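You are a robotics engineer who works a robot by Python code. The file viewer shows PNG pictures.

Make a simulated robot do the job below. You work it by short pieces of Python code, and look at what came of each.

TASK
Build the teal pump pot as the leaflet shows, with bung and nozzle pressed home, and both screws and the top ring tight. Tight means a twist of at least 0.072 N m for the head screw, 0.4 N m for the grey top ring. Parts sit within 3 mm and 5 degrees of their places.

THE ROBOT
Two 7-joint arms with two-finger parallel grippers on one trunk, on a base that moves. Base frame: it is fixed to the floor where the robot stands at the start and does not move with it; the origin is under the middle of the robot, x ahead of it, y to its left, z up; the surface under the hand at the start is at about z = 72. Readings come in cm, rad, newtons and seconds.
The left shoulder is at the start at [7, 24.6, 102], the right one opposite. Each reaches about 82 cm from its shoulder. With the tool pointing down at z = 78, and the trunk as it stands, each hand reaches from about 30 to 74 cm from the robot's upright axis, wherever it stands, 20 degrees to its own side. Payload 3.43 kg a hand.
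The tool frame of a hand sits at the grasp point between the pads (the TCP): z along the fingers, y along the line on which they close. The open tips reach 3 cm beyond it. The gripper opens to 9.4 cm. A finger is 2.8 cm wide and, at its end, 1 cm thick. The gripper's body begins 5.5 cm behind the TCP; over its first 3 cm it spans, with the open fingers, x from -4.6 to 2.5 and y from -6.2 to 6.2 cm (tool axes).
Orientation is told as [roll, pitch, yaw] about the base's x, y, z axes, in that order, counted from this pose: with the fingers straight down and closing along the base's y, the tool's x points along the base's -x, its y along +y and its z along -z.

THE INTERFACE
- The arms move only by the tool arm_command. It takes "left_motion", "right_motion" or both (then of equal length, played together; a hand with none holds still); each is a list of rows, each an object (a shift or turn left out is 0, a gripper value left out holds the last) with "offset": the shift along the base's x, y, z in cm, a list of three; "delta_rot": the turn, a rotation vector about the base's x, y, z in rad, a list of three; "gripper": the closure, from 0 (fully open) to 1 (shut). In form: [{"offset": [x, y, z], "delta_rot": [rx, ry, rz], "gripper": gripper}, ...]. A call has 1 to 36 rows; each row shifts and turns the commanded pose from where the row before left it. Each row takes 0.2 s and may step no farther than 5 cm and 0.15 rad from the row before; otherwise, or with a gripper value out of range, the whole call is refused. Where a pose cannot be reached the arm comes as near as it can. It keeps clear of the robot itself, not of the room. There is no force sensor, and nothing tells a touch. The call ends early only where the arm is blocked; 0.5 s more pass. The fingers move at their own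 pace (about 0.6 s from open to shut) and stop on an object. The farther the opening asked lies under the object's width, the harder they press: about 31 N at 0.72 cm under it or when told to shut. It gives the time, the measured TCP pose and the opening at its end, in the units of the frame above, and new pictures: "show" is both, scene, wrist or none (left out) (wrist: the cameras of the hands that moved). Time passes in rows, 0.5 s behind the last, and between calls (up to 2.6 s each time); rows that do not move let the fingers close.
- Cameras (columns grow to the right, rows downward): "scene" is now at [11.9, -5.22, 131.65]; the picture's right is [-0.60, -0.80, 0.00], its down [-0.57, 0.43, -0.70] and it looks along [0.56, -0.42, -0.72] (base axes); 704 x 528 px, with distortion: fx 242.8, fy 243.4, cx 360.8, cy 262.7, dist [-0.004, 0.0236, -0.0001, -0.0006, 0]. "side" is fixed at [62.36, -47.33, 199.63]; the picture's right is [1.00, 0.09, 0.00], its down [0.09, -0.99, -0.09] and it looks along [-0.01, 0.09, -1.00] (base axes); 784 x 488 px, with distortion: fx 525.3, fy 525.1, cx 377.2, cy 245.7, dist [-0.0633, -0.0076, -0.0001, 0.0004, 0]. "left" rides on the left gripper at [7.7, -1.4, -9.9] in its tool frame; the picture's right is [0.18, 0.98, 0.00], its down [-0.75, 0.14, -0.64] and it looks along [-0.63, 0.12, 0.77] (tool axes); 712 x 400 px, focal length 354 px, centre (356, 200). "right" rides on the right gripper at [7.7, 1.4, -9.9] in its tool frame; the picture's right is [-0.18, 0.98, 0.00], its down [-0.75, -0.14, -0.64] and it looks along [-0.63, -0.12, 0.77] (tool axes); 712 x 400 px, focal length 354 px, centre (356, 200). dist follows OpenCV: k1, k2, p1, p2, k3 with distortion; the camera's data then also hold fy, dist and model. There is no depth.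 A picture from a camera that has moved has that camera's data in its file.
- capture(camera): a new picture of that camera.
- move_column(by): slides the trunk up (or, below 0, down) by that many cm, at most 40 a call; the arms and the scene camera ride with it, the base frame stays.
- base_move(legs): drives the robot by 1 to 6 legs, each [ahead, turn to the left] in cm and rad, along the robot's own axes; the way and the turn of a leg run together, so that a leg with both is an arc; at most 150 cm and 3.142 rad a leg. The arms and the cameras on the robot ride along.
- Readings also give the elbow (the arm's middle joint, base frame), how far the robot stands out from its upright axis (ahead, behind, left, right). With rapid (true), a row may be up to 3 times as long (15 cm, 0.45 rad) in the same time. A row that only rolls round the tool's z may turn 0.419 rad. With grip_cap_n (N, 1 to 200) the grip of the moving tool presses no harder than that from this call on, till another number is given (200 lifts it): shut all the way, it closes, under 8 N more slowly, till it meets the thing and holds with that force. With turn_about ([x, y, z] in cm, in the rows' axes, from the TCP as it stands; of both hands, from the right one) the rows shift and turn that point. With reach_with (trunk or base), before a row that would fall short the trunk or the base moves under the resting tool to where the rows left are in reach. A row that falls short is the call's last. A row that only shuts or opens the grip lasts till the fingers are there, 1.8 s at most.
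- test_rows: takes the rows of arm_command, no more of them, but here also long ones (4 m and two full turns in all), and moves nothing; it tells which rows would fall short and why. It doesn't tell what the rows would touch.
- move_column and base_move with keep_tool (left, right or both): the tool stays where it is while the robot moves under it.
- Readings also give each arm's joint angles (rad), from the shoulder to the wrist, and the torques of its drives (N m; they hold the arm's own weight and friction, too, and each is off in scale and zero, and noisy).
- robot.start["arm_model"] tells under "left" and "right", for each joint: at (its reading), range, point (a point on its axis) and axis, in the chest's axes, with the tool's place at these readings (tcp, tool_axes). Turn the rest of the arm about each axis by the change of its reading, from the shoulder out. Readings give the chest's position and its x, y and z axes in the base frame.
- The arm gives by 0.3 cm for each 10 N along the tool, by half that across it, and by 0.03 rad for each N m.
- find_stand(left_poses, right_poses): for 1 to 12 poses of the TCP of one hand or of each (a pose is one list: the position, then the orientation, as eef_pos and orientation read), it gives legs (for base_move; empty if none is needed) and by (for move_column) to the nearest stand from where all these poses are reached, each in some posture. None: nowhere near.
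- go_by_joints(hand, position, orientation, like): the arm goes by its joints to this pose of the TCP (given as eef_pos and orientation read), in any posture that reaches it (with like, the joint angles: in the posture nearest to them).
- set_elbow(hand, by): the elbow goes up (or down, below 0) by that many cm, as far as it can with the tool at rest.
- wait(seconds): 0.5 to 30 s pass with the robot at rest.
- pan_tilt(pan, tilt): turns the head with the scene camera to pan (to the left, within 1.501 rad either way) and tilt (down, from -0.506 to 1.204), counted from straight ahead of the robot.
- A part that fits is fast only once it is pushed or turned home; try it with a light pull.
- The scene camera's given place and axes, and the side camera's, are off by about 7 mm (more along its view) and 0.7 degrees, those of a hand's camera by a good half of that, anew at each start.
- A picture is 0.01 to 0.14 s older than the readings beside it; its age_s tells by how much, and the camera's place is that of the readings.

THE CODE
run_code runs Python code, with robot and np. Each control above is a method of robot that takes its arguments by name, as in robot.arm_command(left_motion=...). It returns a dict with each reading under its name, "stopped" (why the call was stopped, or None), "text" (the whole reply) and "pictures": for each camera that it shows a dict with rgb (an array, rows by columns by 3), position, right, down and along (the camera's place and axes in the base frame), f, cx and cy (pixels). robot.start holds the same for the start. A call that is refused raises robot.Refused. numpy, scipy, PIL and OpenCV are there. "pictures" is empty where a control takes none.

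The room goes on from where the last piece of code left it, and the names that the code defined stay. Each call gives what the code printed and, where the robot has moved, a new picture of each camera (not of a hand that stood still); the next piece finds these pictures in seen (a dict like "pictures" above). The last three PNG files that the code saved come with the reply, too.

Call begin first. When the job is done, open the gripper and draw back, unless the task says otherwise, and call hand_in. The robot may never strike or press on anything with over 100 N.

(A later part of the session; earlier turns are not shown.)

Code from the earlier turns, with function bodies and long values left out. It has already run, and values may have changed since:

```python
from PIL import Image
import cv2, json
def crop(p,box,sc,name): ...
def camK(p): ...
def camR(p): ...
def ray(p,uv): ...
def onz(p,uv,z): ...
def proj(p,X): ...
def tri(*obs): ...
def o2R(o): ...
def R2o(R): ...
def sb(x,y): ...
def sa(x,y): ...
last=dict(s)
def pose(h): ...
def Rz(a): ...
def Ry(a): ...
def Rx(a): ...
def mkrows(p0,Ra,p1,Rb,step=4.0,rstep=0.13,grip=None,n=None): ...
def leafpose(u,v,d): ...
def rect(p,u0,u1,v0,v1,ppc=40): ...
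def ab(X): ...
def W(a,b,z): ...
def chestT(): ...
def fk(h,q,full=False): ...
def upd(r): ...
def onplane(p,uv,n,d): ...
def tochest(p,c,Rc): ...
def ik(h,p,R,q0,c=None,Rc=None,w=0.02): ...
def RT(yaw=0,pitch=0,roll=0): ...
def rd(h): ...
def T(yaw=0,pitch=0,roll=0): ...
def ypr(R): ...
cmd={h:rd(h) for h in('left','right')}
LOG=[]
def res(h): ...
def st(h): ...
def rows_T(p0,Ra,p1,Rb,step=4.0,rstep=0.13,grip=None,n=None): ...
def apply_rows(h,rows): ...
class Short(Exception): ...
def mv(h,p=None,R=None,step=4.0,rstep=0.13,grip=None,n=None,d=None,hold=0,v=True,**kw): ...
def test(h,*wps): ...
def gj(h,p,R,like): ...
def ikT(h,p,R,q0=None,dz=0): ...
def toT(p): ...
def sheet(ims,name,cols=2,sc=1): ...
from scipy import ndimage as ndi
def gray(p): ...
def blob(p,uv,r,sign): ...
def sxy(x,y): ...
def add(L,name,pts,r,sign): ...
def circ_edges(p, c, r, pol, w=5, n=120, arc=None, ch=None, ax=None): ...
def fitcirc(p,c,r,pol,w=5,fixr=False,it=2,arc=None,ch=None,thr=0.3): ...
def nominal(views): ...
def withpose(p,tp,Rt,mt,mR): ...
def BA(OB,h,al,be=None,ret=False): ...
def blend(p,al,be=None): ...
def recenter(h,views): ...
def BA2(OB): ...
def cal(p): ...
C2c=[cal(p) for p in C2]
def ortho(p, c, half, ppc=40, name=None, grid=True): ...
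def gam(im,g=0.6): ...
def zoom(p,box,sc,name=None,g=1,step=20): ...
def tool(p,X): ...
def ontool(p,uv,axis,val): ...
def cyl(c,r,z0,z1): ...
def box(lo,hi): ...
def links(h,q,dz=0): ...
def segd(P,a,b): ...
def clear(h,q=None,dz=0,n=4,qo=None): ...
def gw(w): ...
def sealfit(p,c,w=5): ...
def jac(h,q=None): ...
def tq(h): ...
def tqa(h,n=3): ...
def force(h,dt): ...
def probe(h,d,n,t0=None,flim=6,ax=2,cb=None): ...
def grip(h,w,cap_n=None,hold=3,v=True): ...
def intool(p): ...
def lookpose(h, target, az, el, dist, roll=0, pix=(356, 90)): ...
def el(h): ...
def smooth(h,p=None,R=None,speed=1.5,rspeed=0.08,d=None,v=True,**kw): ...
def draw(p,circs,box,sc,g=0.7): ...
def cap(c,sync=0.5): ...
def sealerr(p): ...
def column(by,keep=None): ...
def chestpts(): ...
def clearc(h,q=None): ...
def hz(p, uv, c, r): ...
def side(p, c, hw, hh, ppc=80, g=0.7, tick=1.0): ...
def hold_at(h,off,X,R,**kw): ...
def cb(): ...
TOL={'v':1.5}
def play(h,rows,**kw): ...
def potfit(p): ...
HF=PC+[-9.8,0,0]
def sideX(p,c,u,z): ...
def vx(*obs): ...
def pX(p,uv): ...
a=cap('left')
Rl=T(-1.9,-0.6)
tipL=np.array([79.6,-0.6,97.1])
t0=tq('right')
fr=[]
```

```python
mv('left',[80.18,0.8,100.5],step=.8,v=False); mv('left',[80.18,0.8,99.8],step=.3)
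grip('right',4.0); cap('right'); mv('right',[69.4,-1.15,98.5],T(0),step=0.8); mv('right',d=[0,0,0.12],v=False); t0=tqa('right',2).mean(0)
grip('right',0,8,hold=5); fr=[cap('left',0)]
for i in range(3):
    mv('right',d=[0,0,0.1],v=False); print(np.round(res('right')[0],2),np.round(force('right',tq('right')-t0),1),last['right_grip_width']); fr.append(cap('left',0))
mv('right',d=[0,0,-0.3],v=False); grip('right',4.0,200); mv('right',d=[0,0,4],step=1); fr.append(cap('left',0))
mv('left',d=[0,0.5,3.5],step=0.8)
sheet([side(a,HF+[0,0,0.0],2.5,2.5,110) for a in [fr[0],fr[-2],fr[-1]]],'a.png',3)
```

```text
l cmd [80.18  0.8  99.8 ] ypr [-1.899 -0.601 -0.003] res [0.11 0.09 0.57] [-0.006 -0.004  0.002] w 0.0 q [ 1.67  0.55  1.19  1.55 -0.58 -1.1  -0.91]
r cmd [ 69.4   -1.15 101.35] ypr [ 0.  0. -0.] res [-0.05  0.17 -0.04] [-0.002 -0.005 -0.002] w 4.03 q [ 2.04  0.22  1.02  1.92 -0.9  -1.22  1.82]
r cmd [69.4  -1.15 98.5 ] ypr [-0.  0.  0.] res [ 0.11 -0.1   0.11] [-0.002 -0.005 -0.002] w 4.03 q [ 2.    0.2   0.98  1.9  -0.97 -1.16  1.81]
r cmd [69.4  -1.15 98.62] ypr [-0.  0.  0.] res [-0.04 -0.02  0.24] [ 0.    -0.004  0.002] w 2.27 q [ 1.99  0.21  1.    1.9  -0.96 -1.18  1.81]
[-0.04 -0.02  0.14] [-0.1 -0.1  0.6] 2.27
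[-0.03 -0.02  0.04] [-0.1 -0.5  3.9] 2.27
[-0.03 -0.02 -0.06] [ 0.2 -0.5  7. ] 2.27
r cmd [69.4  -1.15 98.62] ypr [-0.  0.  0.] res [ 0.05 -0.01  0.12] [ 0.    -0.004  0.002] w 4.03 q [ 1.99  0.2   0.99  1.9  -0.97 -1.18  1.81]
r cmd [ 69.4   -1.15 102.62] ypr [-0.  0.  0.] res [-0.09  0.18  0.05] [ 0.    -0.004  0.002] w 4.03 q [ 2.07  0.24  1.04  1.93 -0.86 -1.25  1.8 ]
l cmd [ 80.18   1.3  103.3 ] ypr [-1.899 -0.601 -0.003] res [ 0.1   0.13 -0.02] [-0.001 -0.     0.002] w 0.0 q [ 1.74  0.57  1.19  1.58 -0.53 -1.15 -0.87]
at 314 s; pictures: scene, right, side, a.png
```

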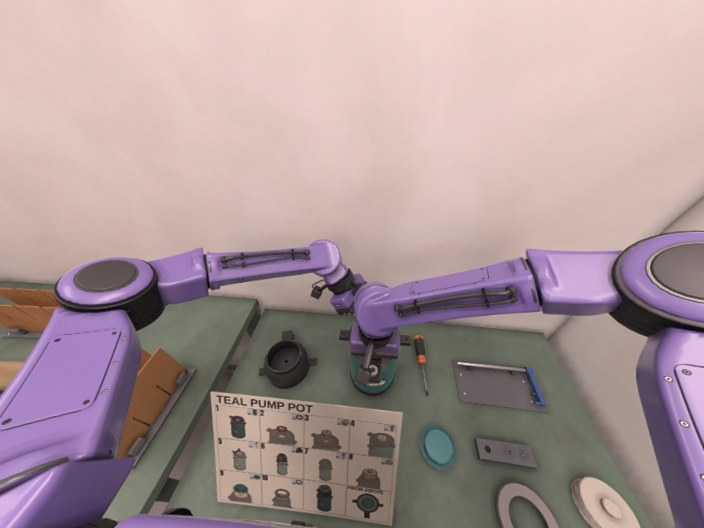

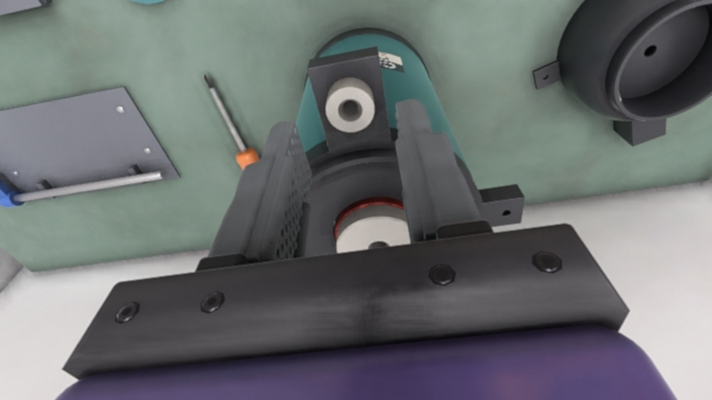

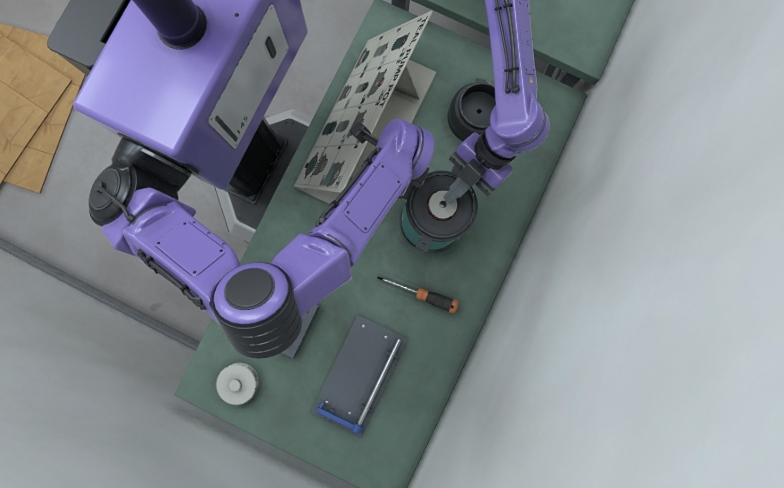

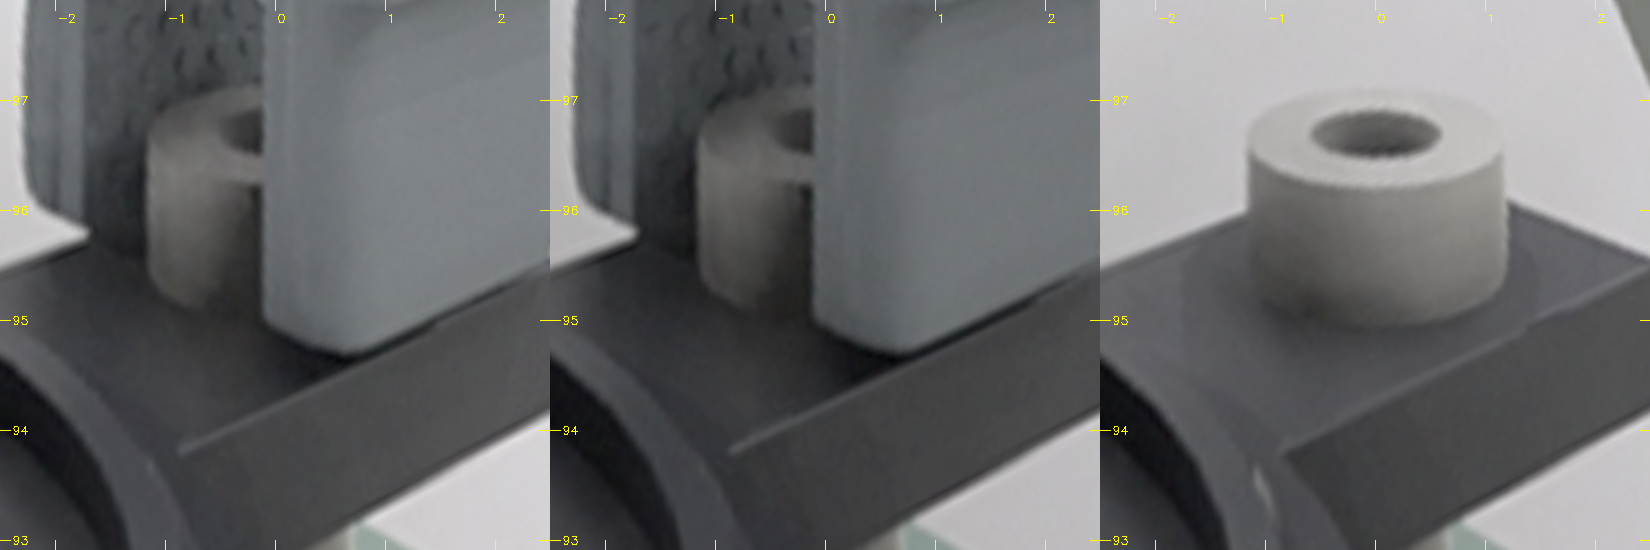

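```python
mv('left',[76,18,108],T(-1.2,-0.3))
mv('right',[72,-24,104],T(0),grip=0); mv('right',[80,-48,88],T(0)); U1=cap('right')
mv('right',[79,-50,84],T(1.3)); U2=cap('right'); print(clear('right'))
pp,RR=lookpose('right',[82,-50,75],-0.6,0.5,22); q,e,E=ikT('right',pp,RR); print(pp,q,e,E,clear('right',q))
mv('right',[78,-46,86],T(0)); mv('right',pp,RR); U3=cap('right')
sheet([U1,U2,U3],'a.png',2)
```

```text
l cmd [ 76.  18. 108.] ypr [-1.2 -0.3 -0. ] res [ 0.07  0.09 -0.06] [-0.004  0.002 -0.001] w 0.0 q [ 2.28  1.02  0.82  2.09 -0.88 -1.19 -0.02]
r cmd [ 72. -24. 104.] ypr [0. 0. 0.] res [-0.09  0.03  0.08] [ 0.    -0.004  0.002] w 9.4 q [ 2.27  0.98  0.77  2.17 -0.96 -1.43  1.4 ]
r cmd [ 80. -48.  88.] ypr [0. 0. 0.] res [ 0.12 -0.11  0.04] [ 0.002 -0.002  0.004] w 9.4 q [ 1.83  1.09  0.7   1.43 -1.02 -1.12  0.5 ]
r cmd [ 79. -50.  84.] ypr [ 1.3  0.  -0. ] res [-0.01  0.06  0.07] [-0.001  0.     0.001] w 9.4 q [ 1.68  1.12  0.79  1.37 -1.07 -1.07 -0.86]
[(9.3, 'cam', 'rwall'), (12.9, 'upper', 'rwall'), (14.1, 'fore', 'rwall'), (14.1, 'wrist', 'rwall')]
[ 76.001 -46.815  82.25 ] [ 1.947  1.035  0.186  1.887 -0.016  0.836 -0.978] 7.464049246005067e-05 [ 52.495 -50.555 126.41 ] [(10.8, 'cam', 'table'), (13.4, 'upper', 'rwall'), (13.5, 'rail', 'table'), (14.6, 'fore', 'rwall')]
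r cmd [ 78. -46.  86.] ypr [-0.  0.  0.] res [-0.16 -0.06 -0.07] [-0.001 -0.003 -0.003] w 9.4 q [ 1.9   1.1   0.57  1.56 -1.09 -1.03  0.58]
r cmd [ 76.   -46.82  82.25] ypr [-0.57  -0.681  0.038] res [-0.19 -0.05 -0.06] [-0.003  0.001 -0.006] w 9.4 q [ 1.66  1.28  0.6   1.88 -2.67 -0.9   2.3 ]
at 327 s; pictures: scene, right, left, side, a.png
```

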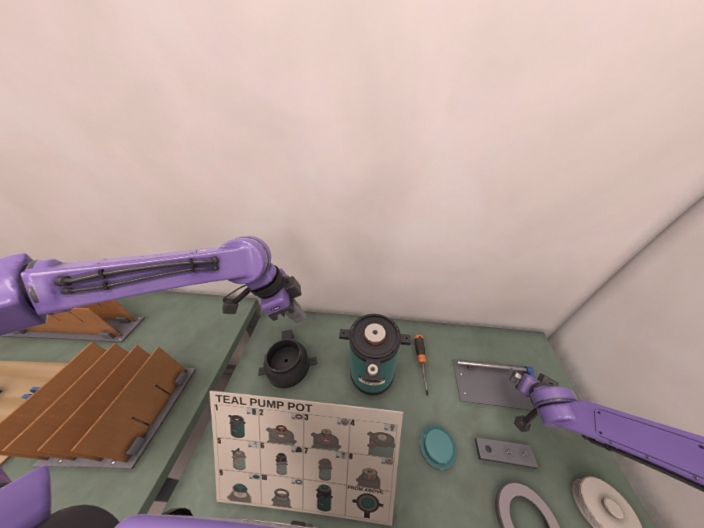

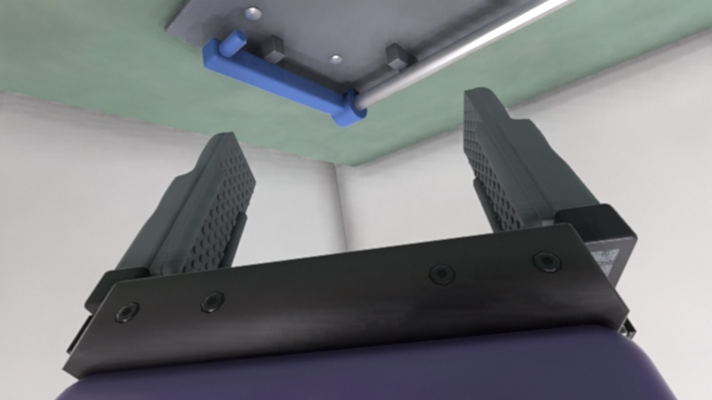

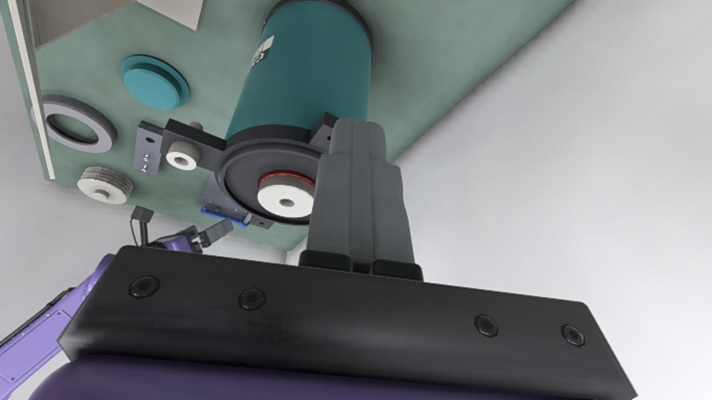

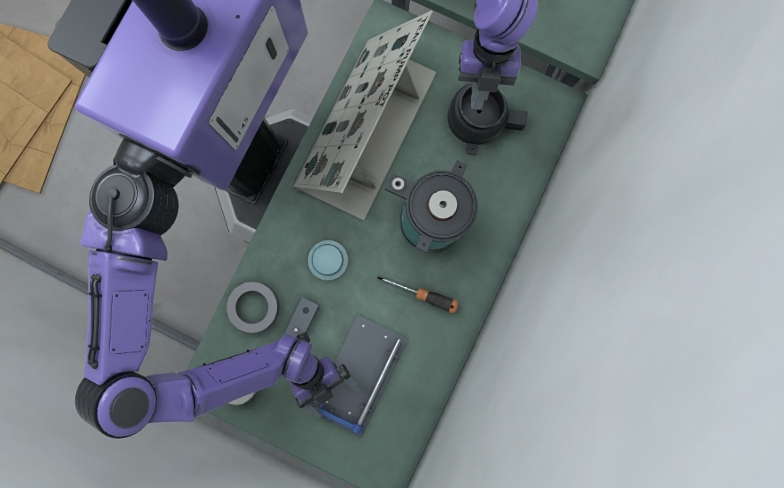

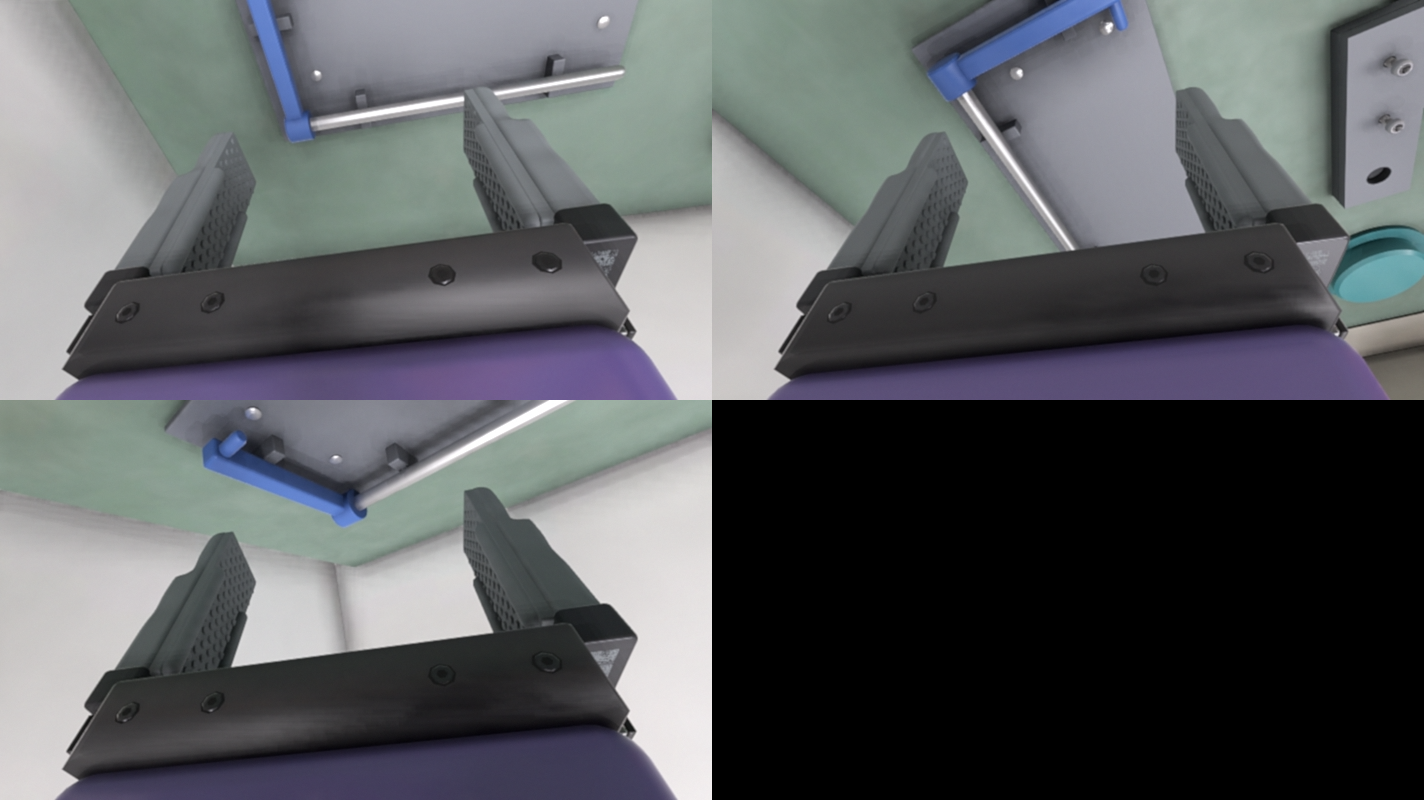

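```python
mv('right',[78,-46,88],T(0))
e0,e=tri((U1,(623,73)),(C2c[0],(537,90)),(C2c[2],(346,209)),(C2c[3],(327,152))); print('end',e0,e)
h0,e=tri((U1,(312,124)),(U2,(250,94)),(U3,(357,103)),(C2c[0],(245,84)),(C2c[1],(356,170))); print('hubbottom',h0,e)
sheet([ortho(p,[80,-50,h0[2]],8,45) for p in (U1,U2,U3,C2c[1])],'a.png')
zoom(U3,(190,10,420,140),6,'b.png');
```

```text
r cmd [ 78. -46.  88.] ypr [0. 0. 0.] res [-0.06 -0.34  0.02] [ 0.001 -0.    -0.   ] w 9.4 q [ 1.98  1.09  0.51  1.57 -1.05 -1.04  0.57]
end [ 84.609 -30.01   74.337] [array([-2.4,  0.3]), array([-0.4, -2.8]), array([-0.6,  2.5]), array([0.4, 0.4])]
hubbottom [ 84.665 -51.97   74.143] [array([-0.5,  1.9]), array([ 0.8, -2.6]), array([1.6, 1.1]), array([ 0.6, -1.2]), array([ 0. , -0.7])]
at 329 s; pictures: scene, right, side, a.png, b.png
```

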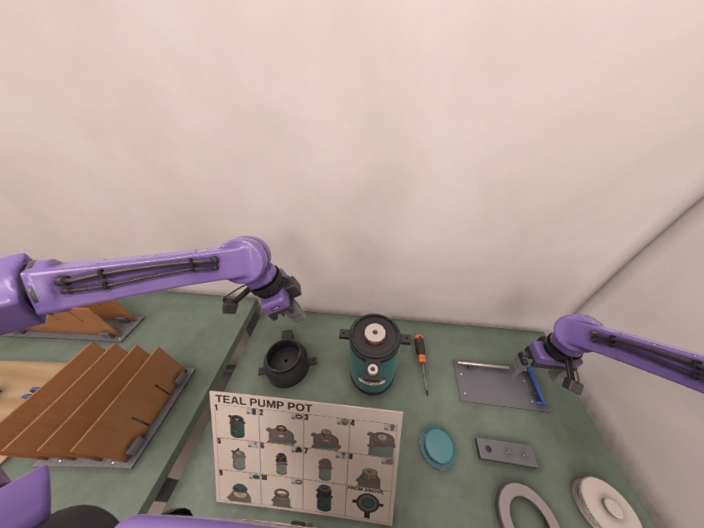

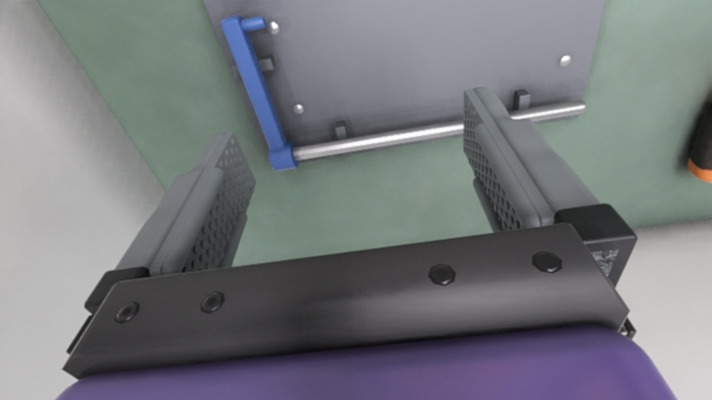

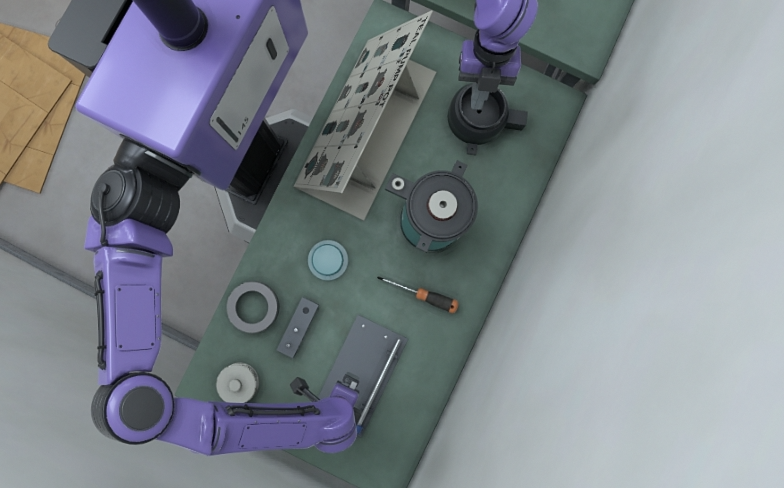

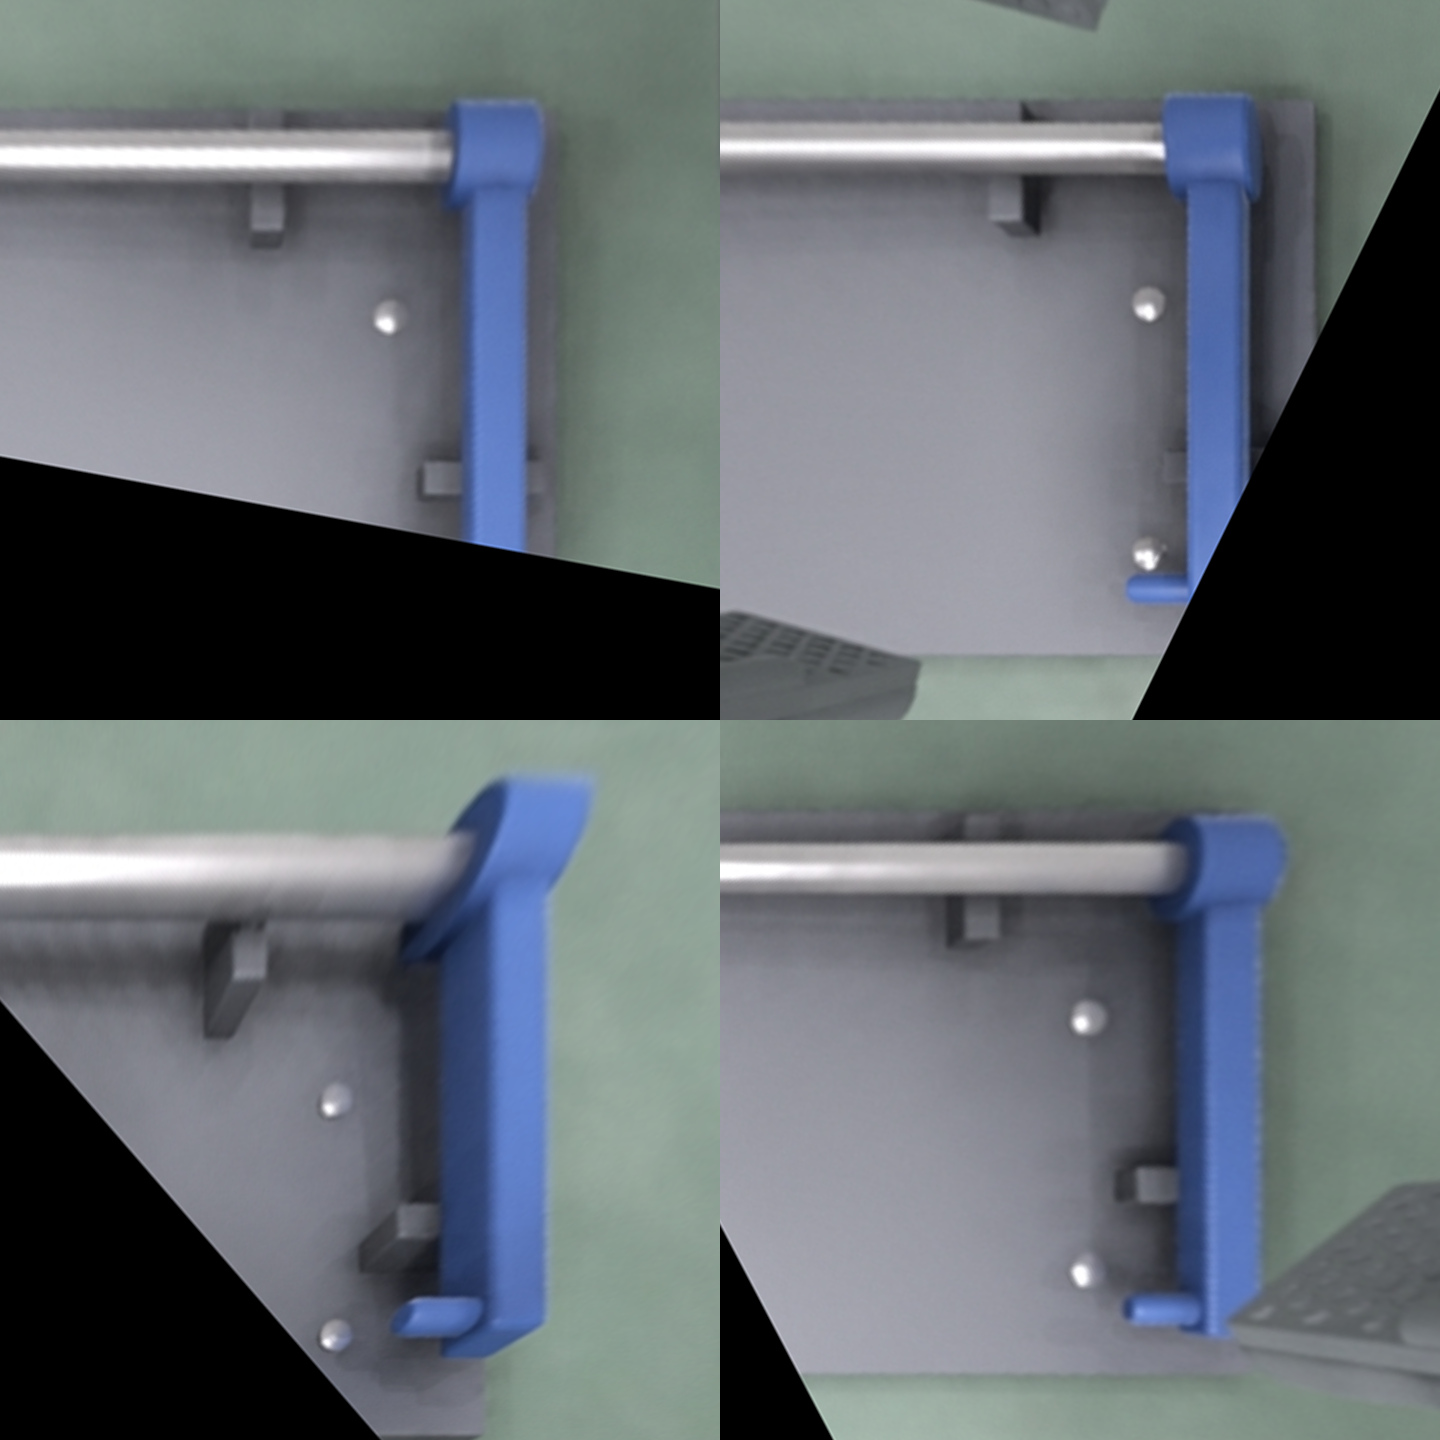

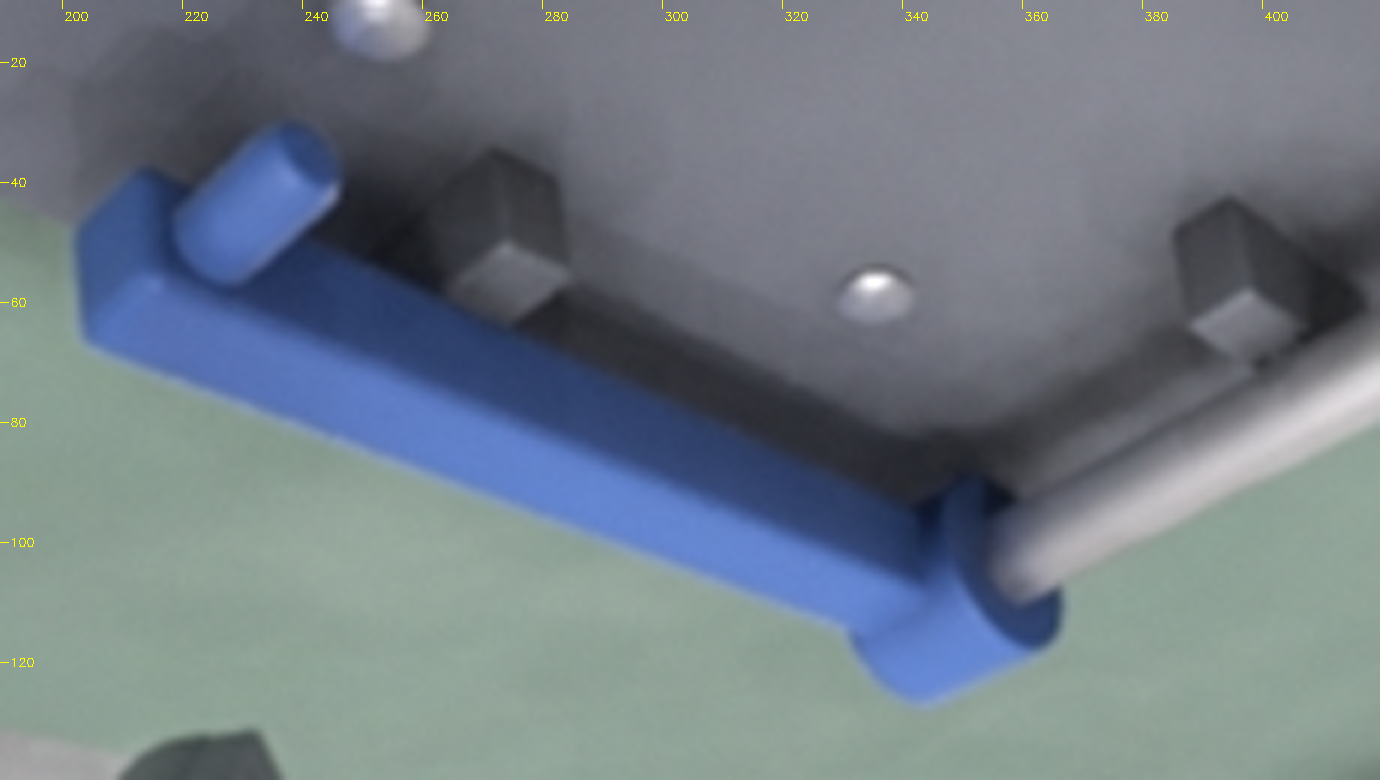

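```python
TOL['v']=1.5
mv('right',[84,-43,86],T(-1.57)); grip('right',4.0); mv('right',[84.63,-43,80.5],T(-1.57),step=2); p=cap('right'); print(clear('right'))
Image.fromarray(ortho(p,[84.63,-44,74.15],9,60)).save('a.png')
def edge_line(p,X0,X1,hw,n=20,pol=0,ch=None,w=None):
    # centre line of a rod between X0 and X1 (half width hw cm) in picture p: returns pixel centres and widths
    g=cv2.GaussianBlur(gray(p) if ch is None else ch.astype('f4'),(0,0),0.7); out=[];ws=[]
    for t in np.linspace(0,1,n):
        X=np.array(X0)*(1-t)+np.array(X1)*t; u=proj(p,X); d=proj(p,X+0.01*(np.array(X1)-X0))-u; d/=np.linalg.norm(d); nn=np.array([d[1],-d[0]])
        sc=p['f']/((X-p['position'])@p['along']); hp=hw*sc; ww=(w or 0.4)*sc
        ss=np.arange(-hp-ww,hp+ww,0.1); S=u+ss[:,None]*nn
        I=np.mean([ndi.map_coordinates(g,[S[:,1]+k*d[1],S[:,0]+k*d[0]],order=3,mode='nearest') for k in(-1,0,1)],0); dI=np.gradient(I)
        best=(-1e9,)
        for wd in np.arange(int(2*hp*10*0.8),int(2*hp*10*1.25)):
            sco=(np.abs(dI[:-wd])+np.abs(dI[wd:])) if pol==0 else pol*(dI[:-wd]-dI[wd:])
            k=sco.argmax()
            if sco[k]>best[0]: best=(sco[k],k,wd)
        _,k,wd=best; out.append(u+nn*(ss[k]+ss[k+wd])/2); ws.append(wd/10/sc)
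    return np.array(out),np.array(ws)
g=p['rgb'].astype(float)
E,ws=edge_line(p,[84.63,-41,74.15],[84.63,-47,74.15],0.5,8); print(onz(p,E,74.15)[:,0],ws,p['tp'])
```

```text
r cmd [ 84. -43.  86.] ypr [-1.57  0.   -0.  ] res [-0.03  0.01  0.05] [ 0.003  0.003 -0.005] w 9.4 q [ 1.88  0.71  0.37  1.31 -0.65 -0.88  1.94]
r cmd [ 84. -43.  86.] ypr [-1.57  0.   -0.  ] res [-0.02 -0.05  0.14] [ 0.003  0.003 -0.005] w 4.02 q [ 1.88  0.71  0.37  1.31 -0.65 -0.88  1.94]
r cmd [ 84.63 -43.    80.5 ] ypr [-1.57  0.   -0.  ] res [-0.02 -0.28  0.25] [ 0.005  0.005 -0.007] w 4.02 q [ 1.65  0.66  0.47  1.12 -0.62 -0.84  1.87]
[(10.3, 'rail', 'wall'), (11.0, 'wrist', 'wall'), (12.2, 'fore', 'wall'), (12.8, 'cam', 'wall')]
[84.85  84.86  84.758 84.753 84.748 84.756 84.751 84.747] [0.831 0.805 1.015 1.025 1.018 1.026 1.032 1.054] [ 84.614 -43.229  80.711]
at 335 s; pictures: scene, right, side, a.png
```

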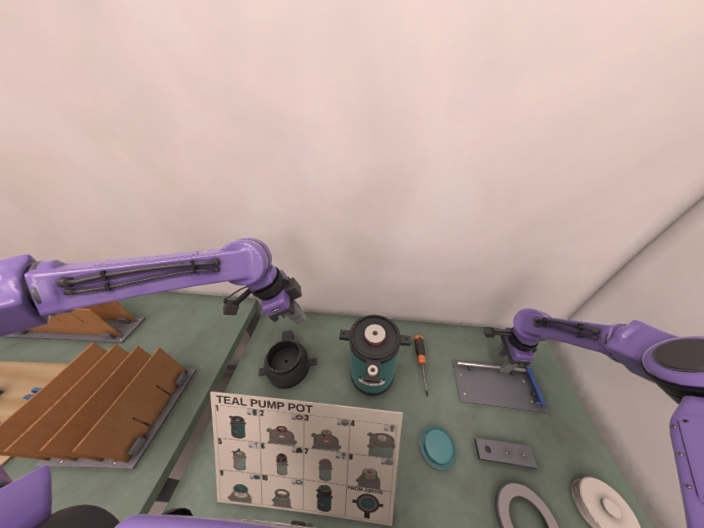

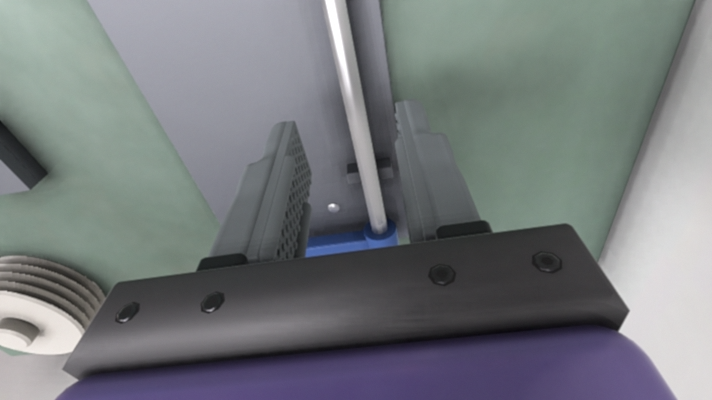

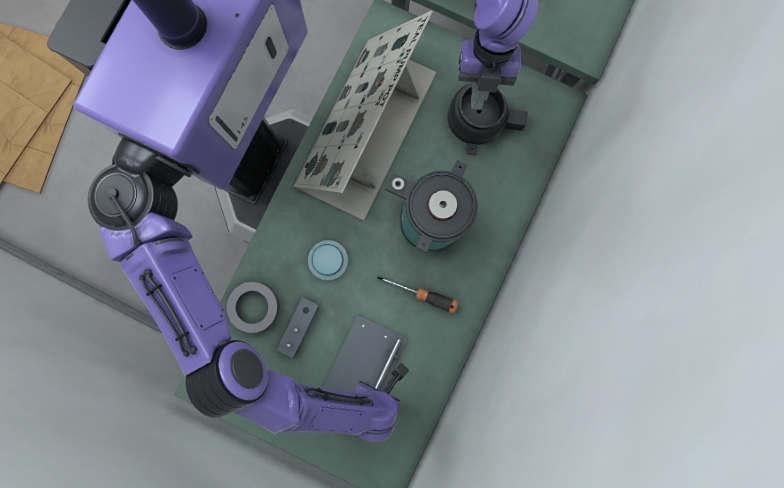

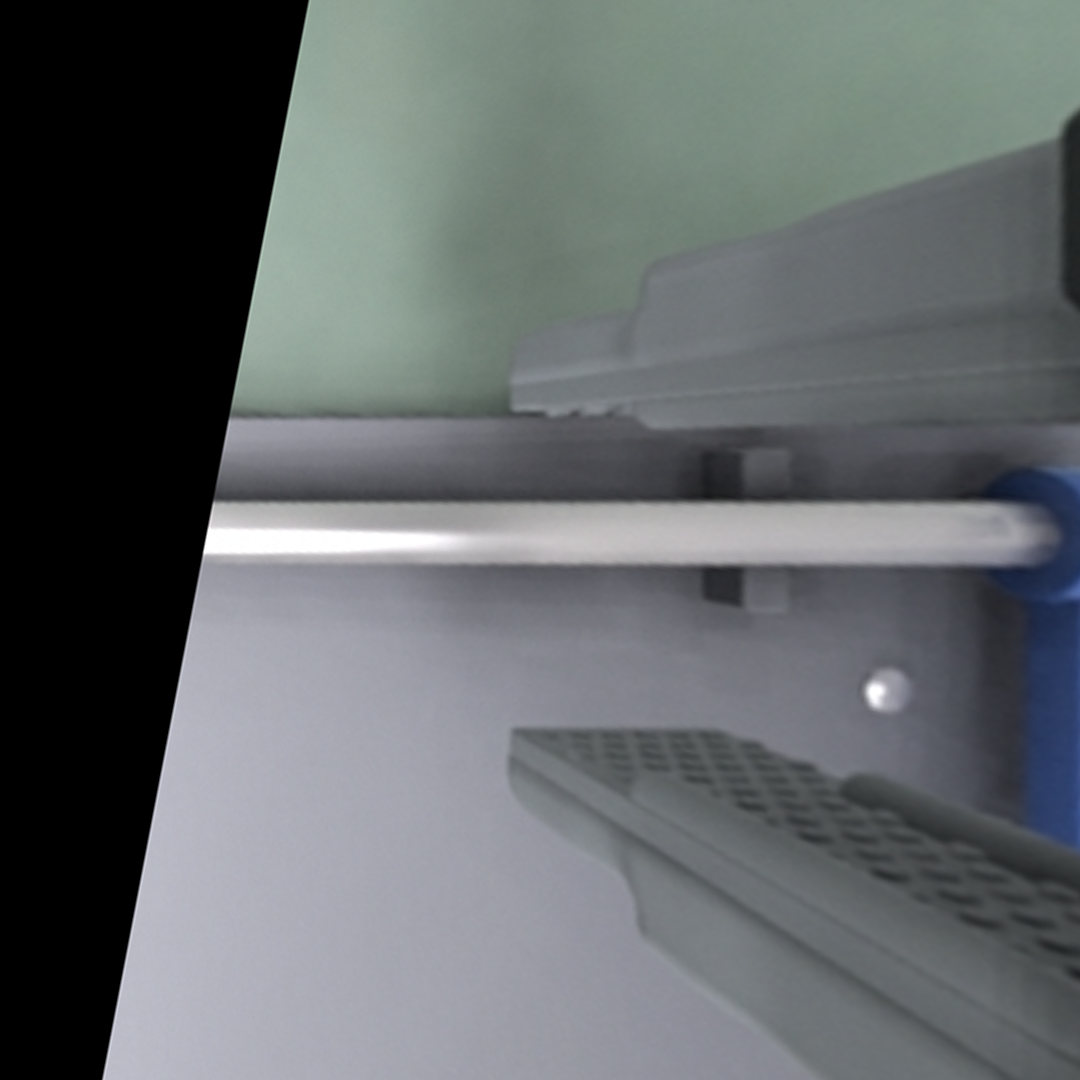

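```python
mv('right',[84.74,-43.2,75.9],T(-1.57),step=1.2); p=cap('right'); print(p['tp'])
grip('right',0,25,hold=5); a=cap('right',0)
smooth('right',d=[0,0,4],speed=0.8); b=cap('right')
TG=a['tp'].copy(); print(TG)
# tube in the right tool frame
hubR=a['tR'].T@(np.array([84.74,-52.0,74.15])-a['tp']); print(hubR)
sheet([a,b],'a.png')
print(test('right',([76,-38,100],T(-1.57)),([72,-34,108],T(0)),([70,-26,112],T(1.57)),([72,-14,112],T(1.57,-1.57))))
```

```text
r cmd [ 84.74 -43.2   75.9 ] ypr [-1.57  0.   -0.  ] res [-0.1   0.02 -0.02] [-0.003 -0.006  0.003] w 4.02 q [ 1.46  0.6   0.52  0.94 -0.57 -0.8   1.78]
[ 84.698 -43.212  75.879]
r cmd [ 84.72 -43.21  75.89] ypr [-1.569 -0.002  0.003] res [-0.05  0.02 -0.04] [-0.001 -0.003  0.002] w 0.86 q [ 1.46  0.6   0.52  0.94 -0.57 -0.8   1.78]
r cmd [ 84.72 -43.21  79.89] ypr [-1.569 -0.002  0.003] res [-0.12  0.07 -0.12] [-0.001 -0.003  0.002] w 0.86 q [ 1.63  0.65  0.48  1.11 -0.64 -0.82  1.86]
[ 84.72  -43.227  75.848]
[-8.766 -0.022  1.732]
every row is in reach
at 340 s; pictures: scene, right, side, a.png
```

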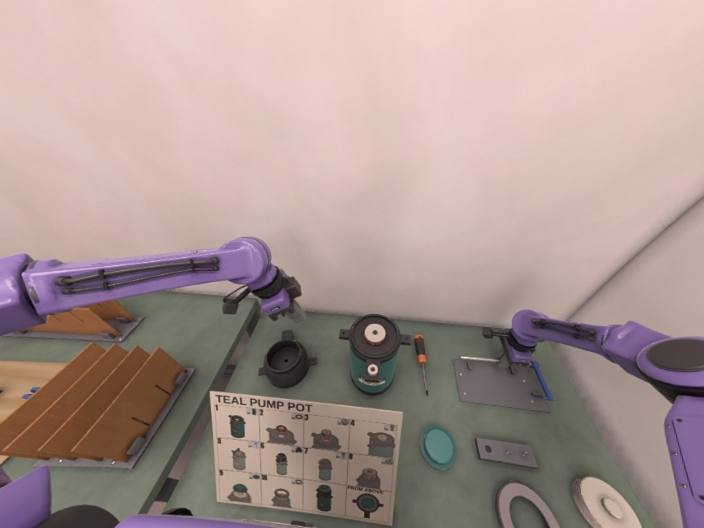

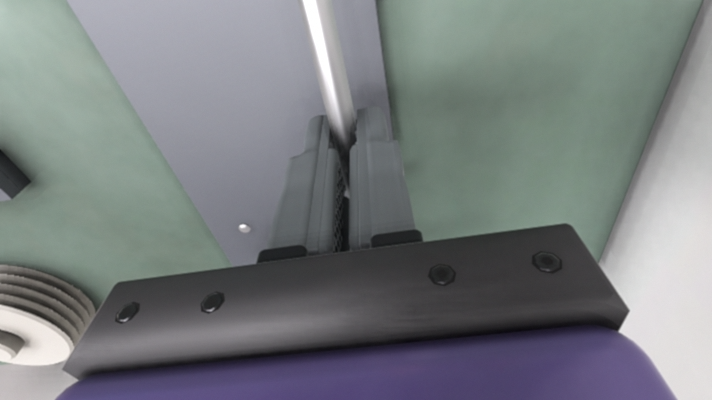

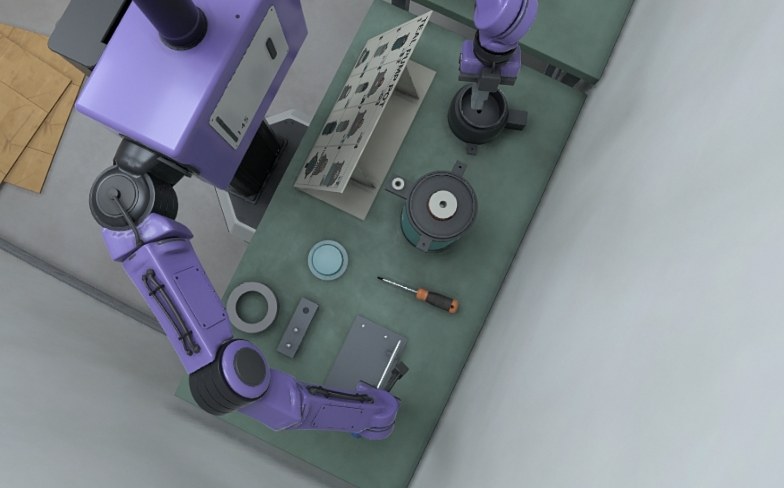

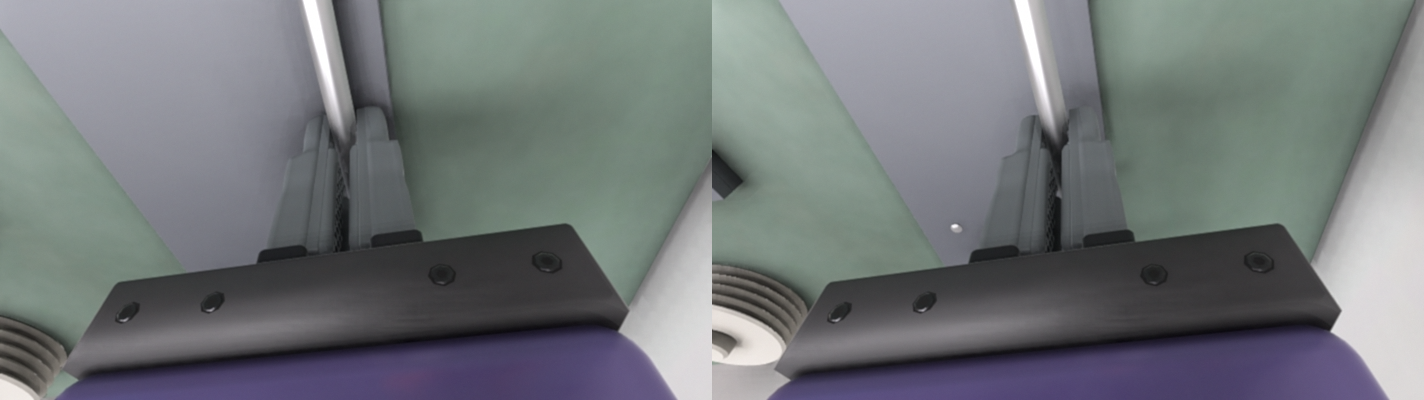

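```python
smooth('right',[76,-40,100],speed=3); smooth('right',[72,-36,108],T(-0.1),speed=3,rspeed=.13); smooth('right',[70,-30,113],T(1.3),speed=3,rspeed=.13)
Rr=T(1.3,-np.pi/2); Pr=np.array([70,-8,113.])-Rr[:,2]*1.73
smooth('right',Pr+[0,-6,0],Rr,speed=3,rspeed=.12); smooth('right',Pr,Rr); print(clear('right'),el('right'))
ad=np.array([np.cos(1.3-np.pi/2),np.sin(1.3-np.pi/2),0]); yawL=1.3-np.pi/2-np.pi
HUB=Pr+Rr@hubR; print(HUB)
PL=HUB+ad*3.2+[0,0,0.35+3]
print(test('left',([74,10,122],T(-1.7)),(PL+[0,0,6],T(yawL)),(PL,T(yawL))))
q,e,E=ikT('left',PL,T(yawL),[2.3,.3,1.3,1.4,0,-2.2,-1.7]); print(q,e,E,clear('left',q))
```

```text
r cmd [ 76. -40. 100.] ypr [-1.568 -0.002  0.004] res [-0.1   0.    0.01] [ 0.001 -0.002  0.001] w 0.86 q [ 2.58  0.82  0.06  1.9  -0.77 -1.    2.2 ]
r cmd [ 72. -36. 108.] ypr [-0.1  0.   0. ] res [-0.06  0.02  0.03] [-0.003  0.001  0.002] w 0.86 q [ 2.87  1.08  0.18  2.11 -0.79 -1.47  1.11]
r cmd [ 70. -30. 113.] ypr [1.3 0.  0. ] res [-0.    0.03 -0.09] [-0.003  0.003  0.003] w 0.86 q [ 2.64  1.2   0.67  2.2  -0.67 -1.8   0.08]
code28:8: UserWarning: Gimbal lock detected. Setting third angle to zero since it is not possible to uniquely determine all angles.
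  if v: st(h)
r cmd [ 69.54 -15.67 113.  ] ypr [ 0.    -1.571  1.3  ] res [0.02 0.11 0.04] [ 0.003 -0.002 -0.003] w 0.86 q [ 2.82  2.01  0.04  2.33 -0.41 -0.75 -1.25]
>> right hand out of reach, approached as far as the arm can: row 5 (row 5: joint 1, 2 at its end (1 is at the shoulder); short by 0.5 cm and 0.0 rad)
r cmd [ 69.54  -9.67 113.  ] ypr [ 0.    -1.571  1.3  ] res [-0.27 -1.46 -0.17] [-0.     0.    -0.001] w 0.86 q [ 2.96  2.56 -0.02  2.37 -1.02 -1.08 -0.68]
[(13.0, 'cam', 'leaf'), (15.4, 'rail', 'leaf'), (16.4, 'cam', 'pot'), (17.3, 'hand', 'leaf')] [ 35.7 -42.1 100. ]
[ 70.022  -8.004 121.766]
every row is in reach
[ 2.286  0.058  1.329  1.382 -0.233 -1.886 -1.581] 1.2362856672705594e-05 [ 59.803  21.94  142.731] [(8.1, 'fing', 'o_fing'), (10.3, 'fing', 'o_conn'), (11.2, 'fing', 'o_rail'), (12.6, 'fing', 'o_hand')]
at 356 s; pictures: scene, right, side
```

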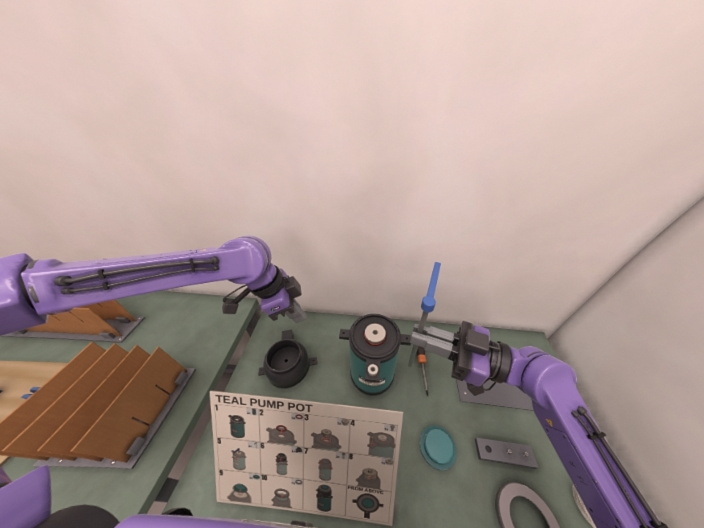

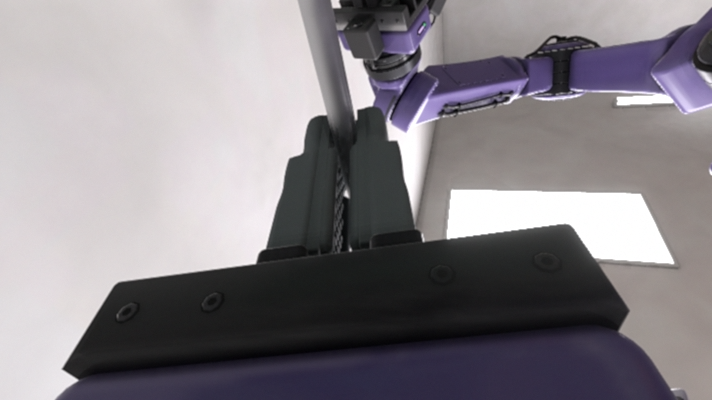

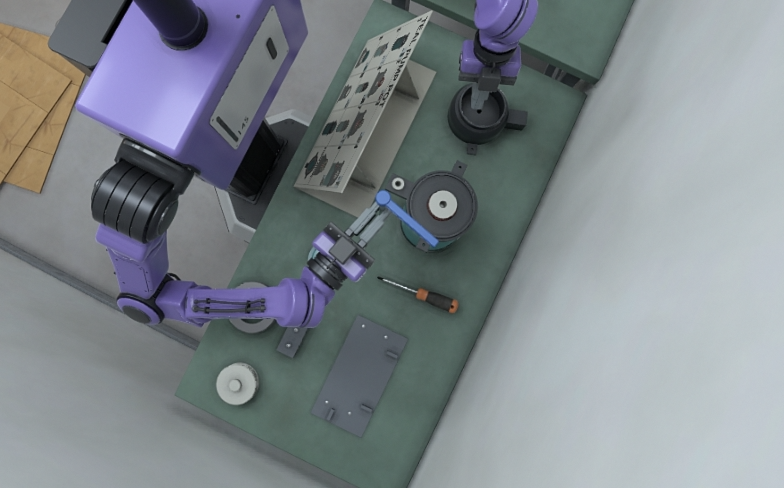

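```python
import warnings; warnings.filterwarnings('ignore')
def play(h,rows,**kw):
    for i in range(0,len(rows),36):
        rr=rows[i:i+36]
        r=upd(robot.arm_command(**{h+'_motion':rr},show='none',**kw)); apply_rows(h,rr)
        e=res(h); LOG.append((h,cmd[h],rd(h),last[h+'_joint angles'],last[h+'_joint torques'],last[h+'_grip_width']))
        if r.get('stopped') or 'out of reach' in r['text'] or np.linalg.norm(e[0])>TOL['v'] or np.linalg.norm(e[1])>0.08:
            st(h); cmd[h]=rd(h); raise Short(h)
    return r
cmd['right']=rd('right'); p=cap('right'); HUB=p['tp']+p['tR']@hubR; print(HUB)
PL=HUB+ad*3.2+[0,0,0.35+3]
mv('left',[74,14,124],T(-1.7)); grip('left',4.5,200)
mv('left',[74,6,131],T(yawL)); mv('left',PL+[0,0,5],T(yawL)); a=cap('left'); print(clear('left'),el('left'))
Image.fromarray(ortho(a,HUB+ad*3+[0,0,1.55],7,70)).save('a.png')
sc1=cap('scene')
```

```text
[ 69.794  -9.538 121.634]
l cmd [ 74.  14. 124.] ypr [-1.7  0.   0. ] res [0.26 0.1  0.06] [ 0.002 -0.003 -0.001] w 0.0 q [ 2.53  0.69  1.    1.86 -0.3  -1.83 -0.18]
l cmd [ 74.  14. 124.] ypr [-1.7  0.   0. ] res [ 0.11 -0.01 -0.15] [ 0.002 -0.003 -0.001] w 4.55 q [ 2.53  0.69  1.    1.86 -0.3  -1.83 -0.18]
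l cmd [ 74.   6. 131.] ypr [2.871 0.    0.   ] res [ 0.12 -0.04 -0.13] [ 0.005 -0.001 -0.005] w 4.55 q [ 2.23  0.49  1.51  1.59 -0.16 -2.27 -1.44]
l cmd [ 72.88 -10.39 129.98] ypr [2.871 0.    0.   ] res [ 0.3   0.31 -0.19] [ 0.006 -0.002  0.   ] w 4.55 q [ 2.22 -0.01  1.51  1.21 -0.19 -2.16 -1.41]
[(12.5, 'fing', 'o_conn'), (12.6, 'fing', 'o_fing'), (13.9, 'fing', 'o_rail'), (14.8, 'fing', 'o_hand')] [ 60.6  20.1 141.7]
at 365 s; pictures: scene, right, left, side, a.png
```

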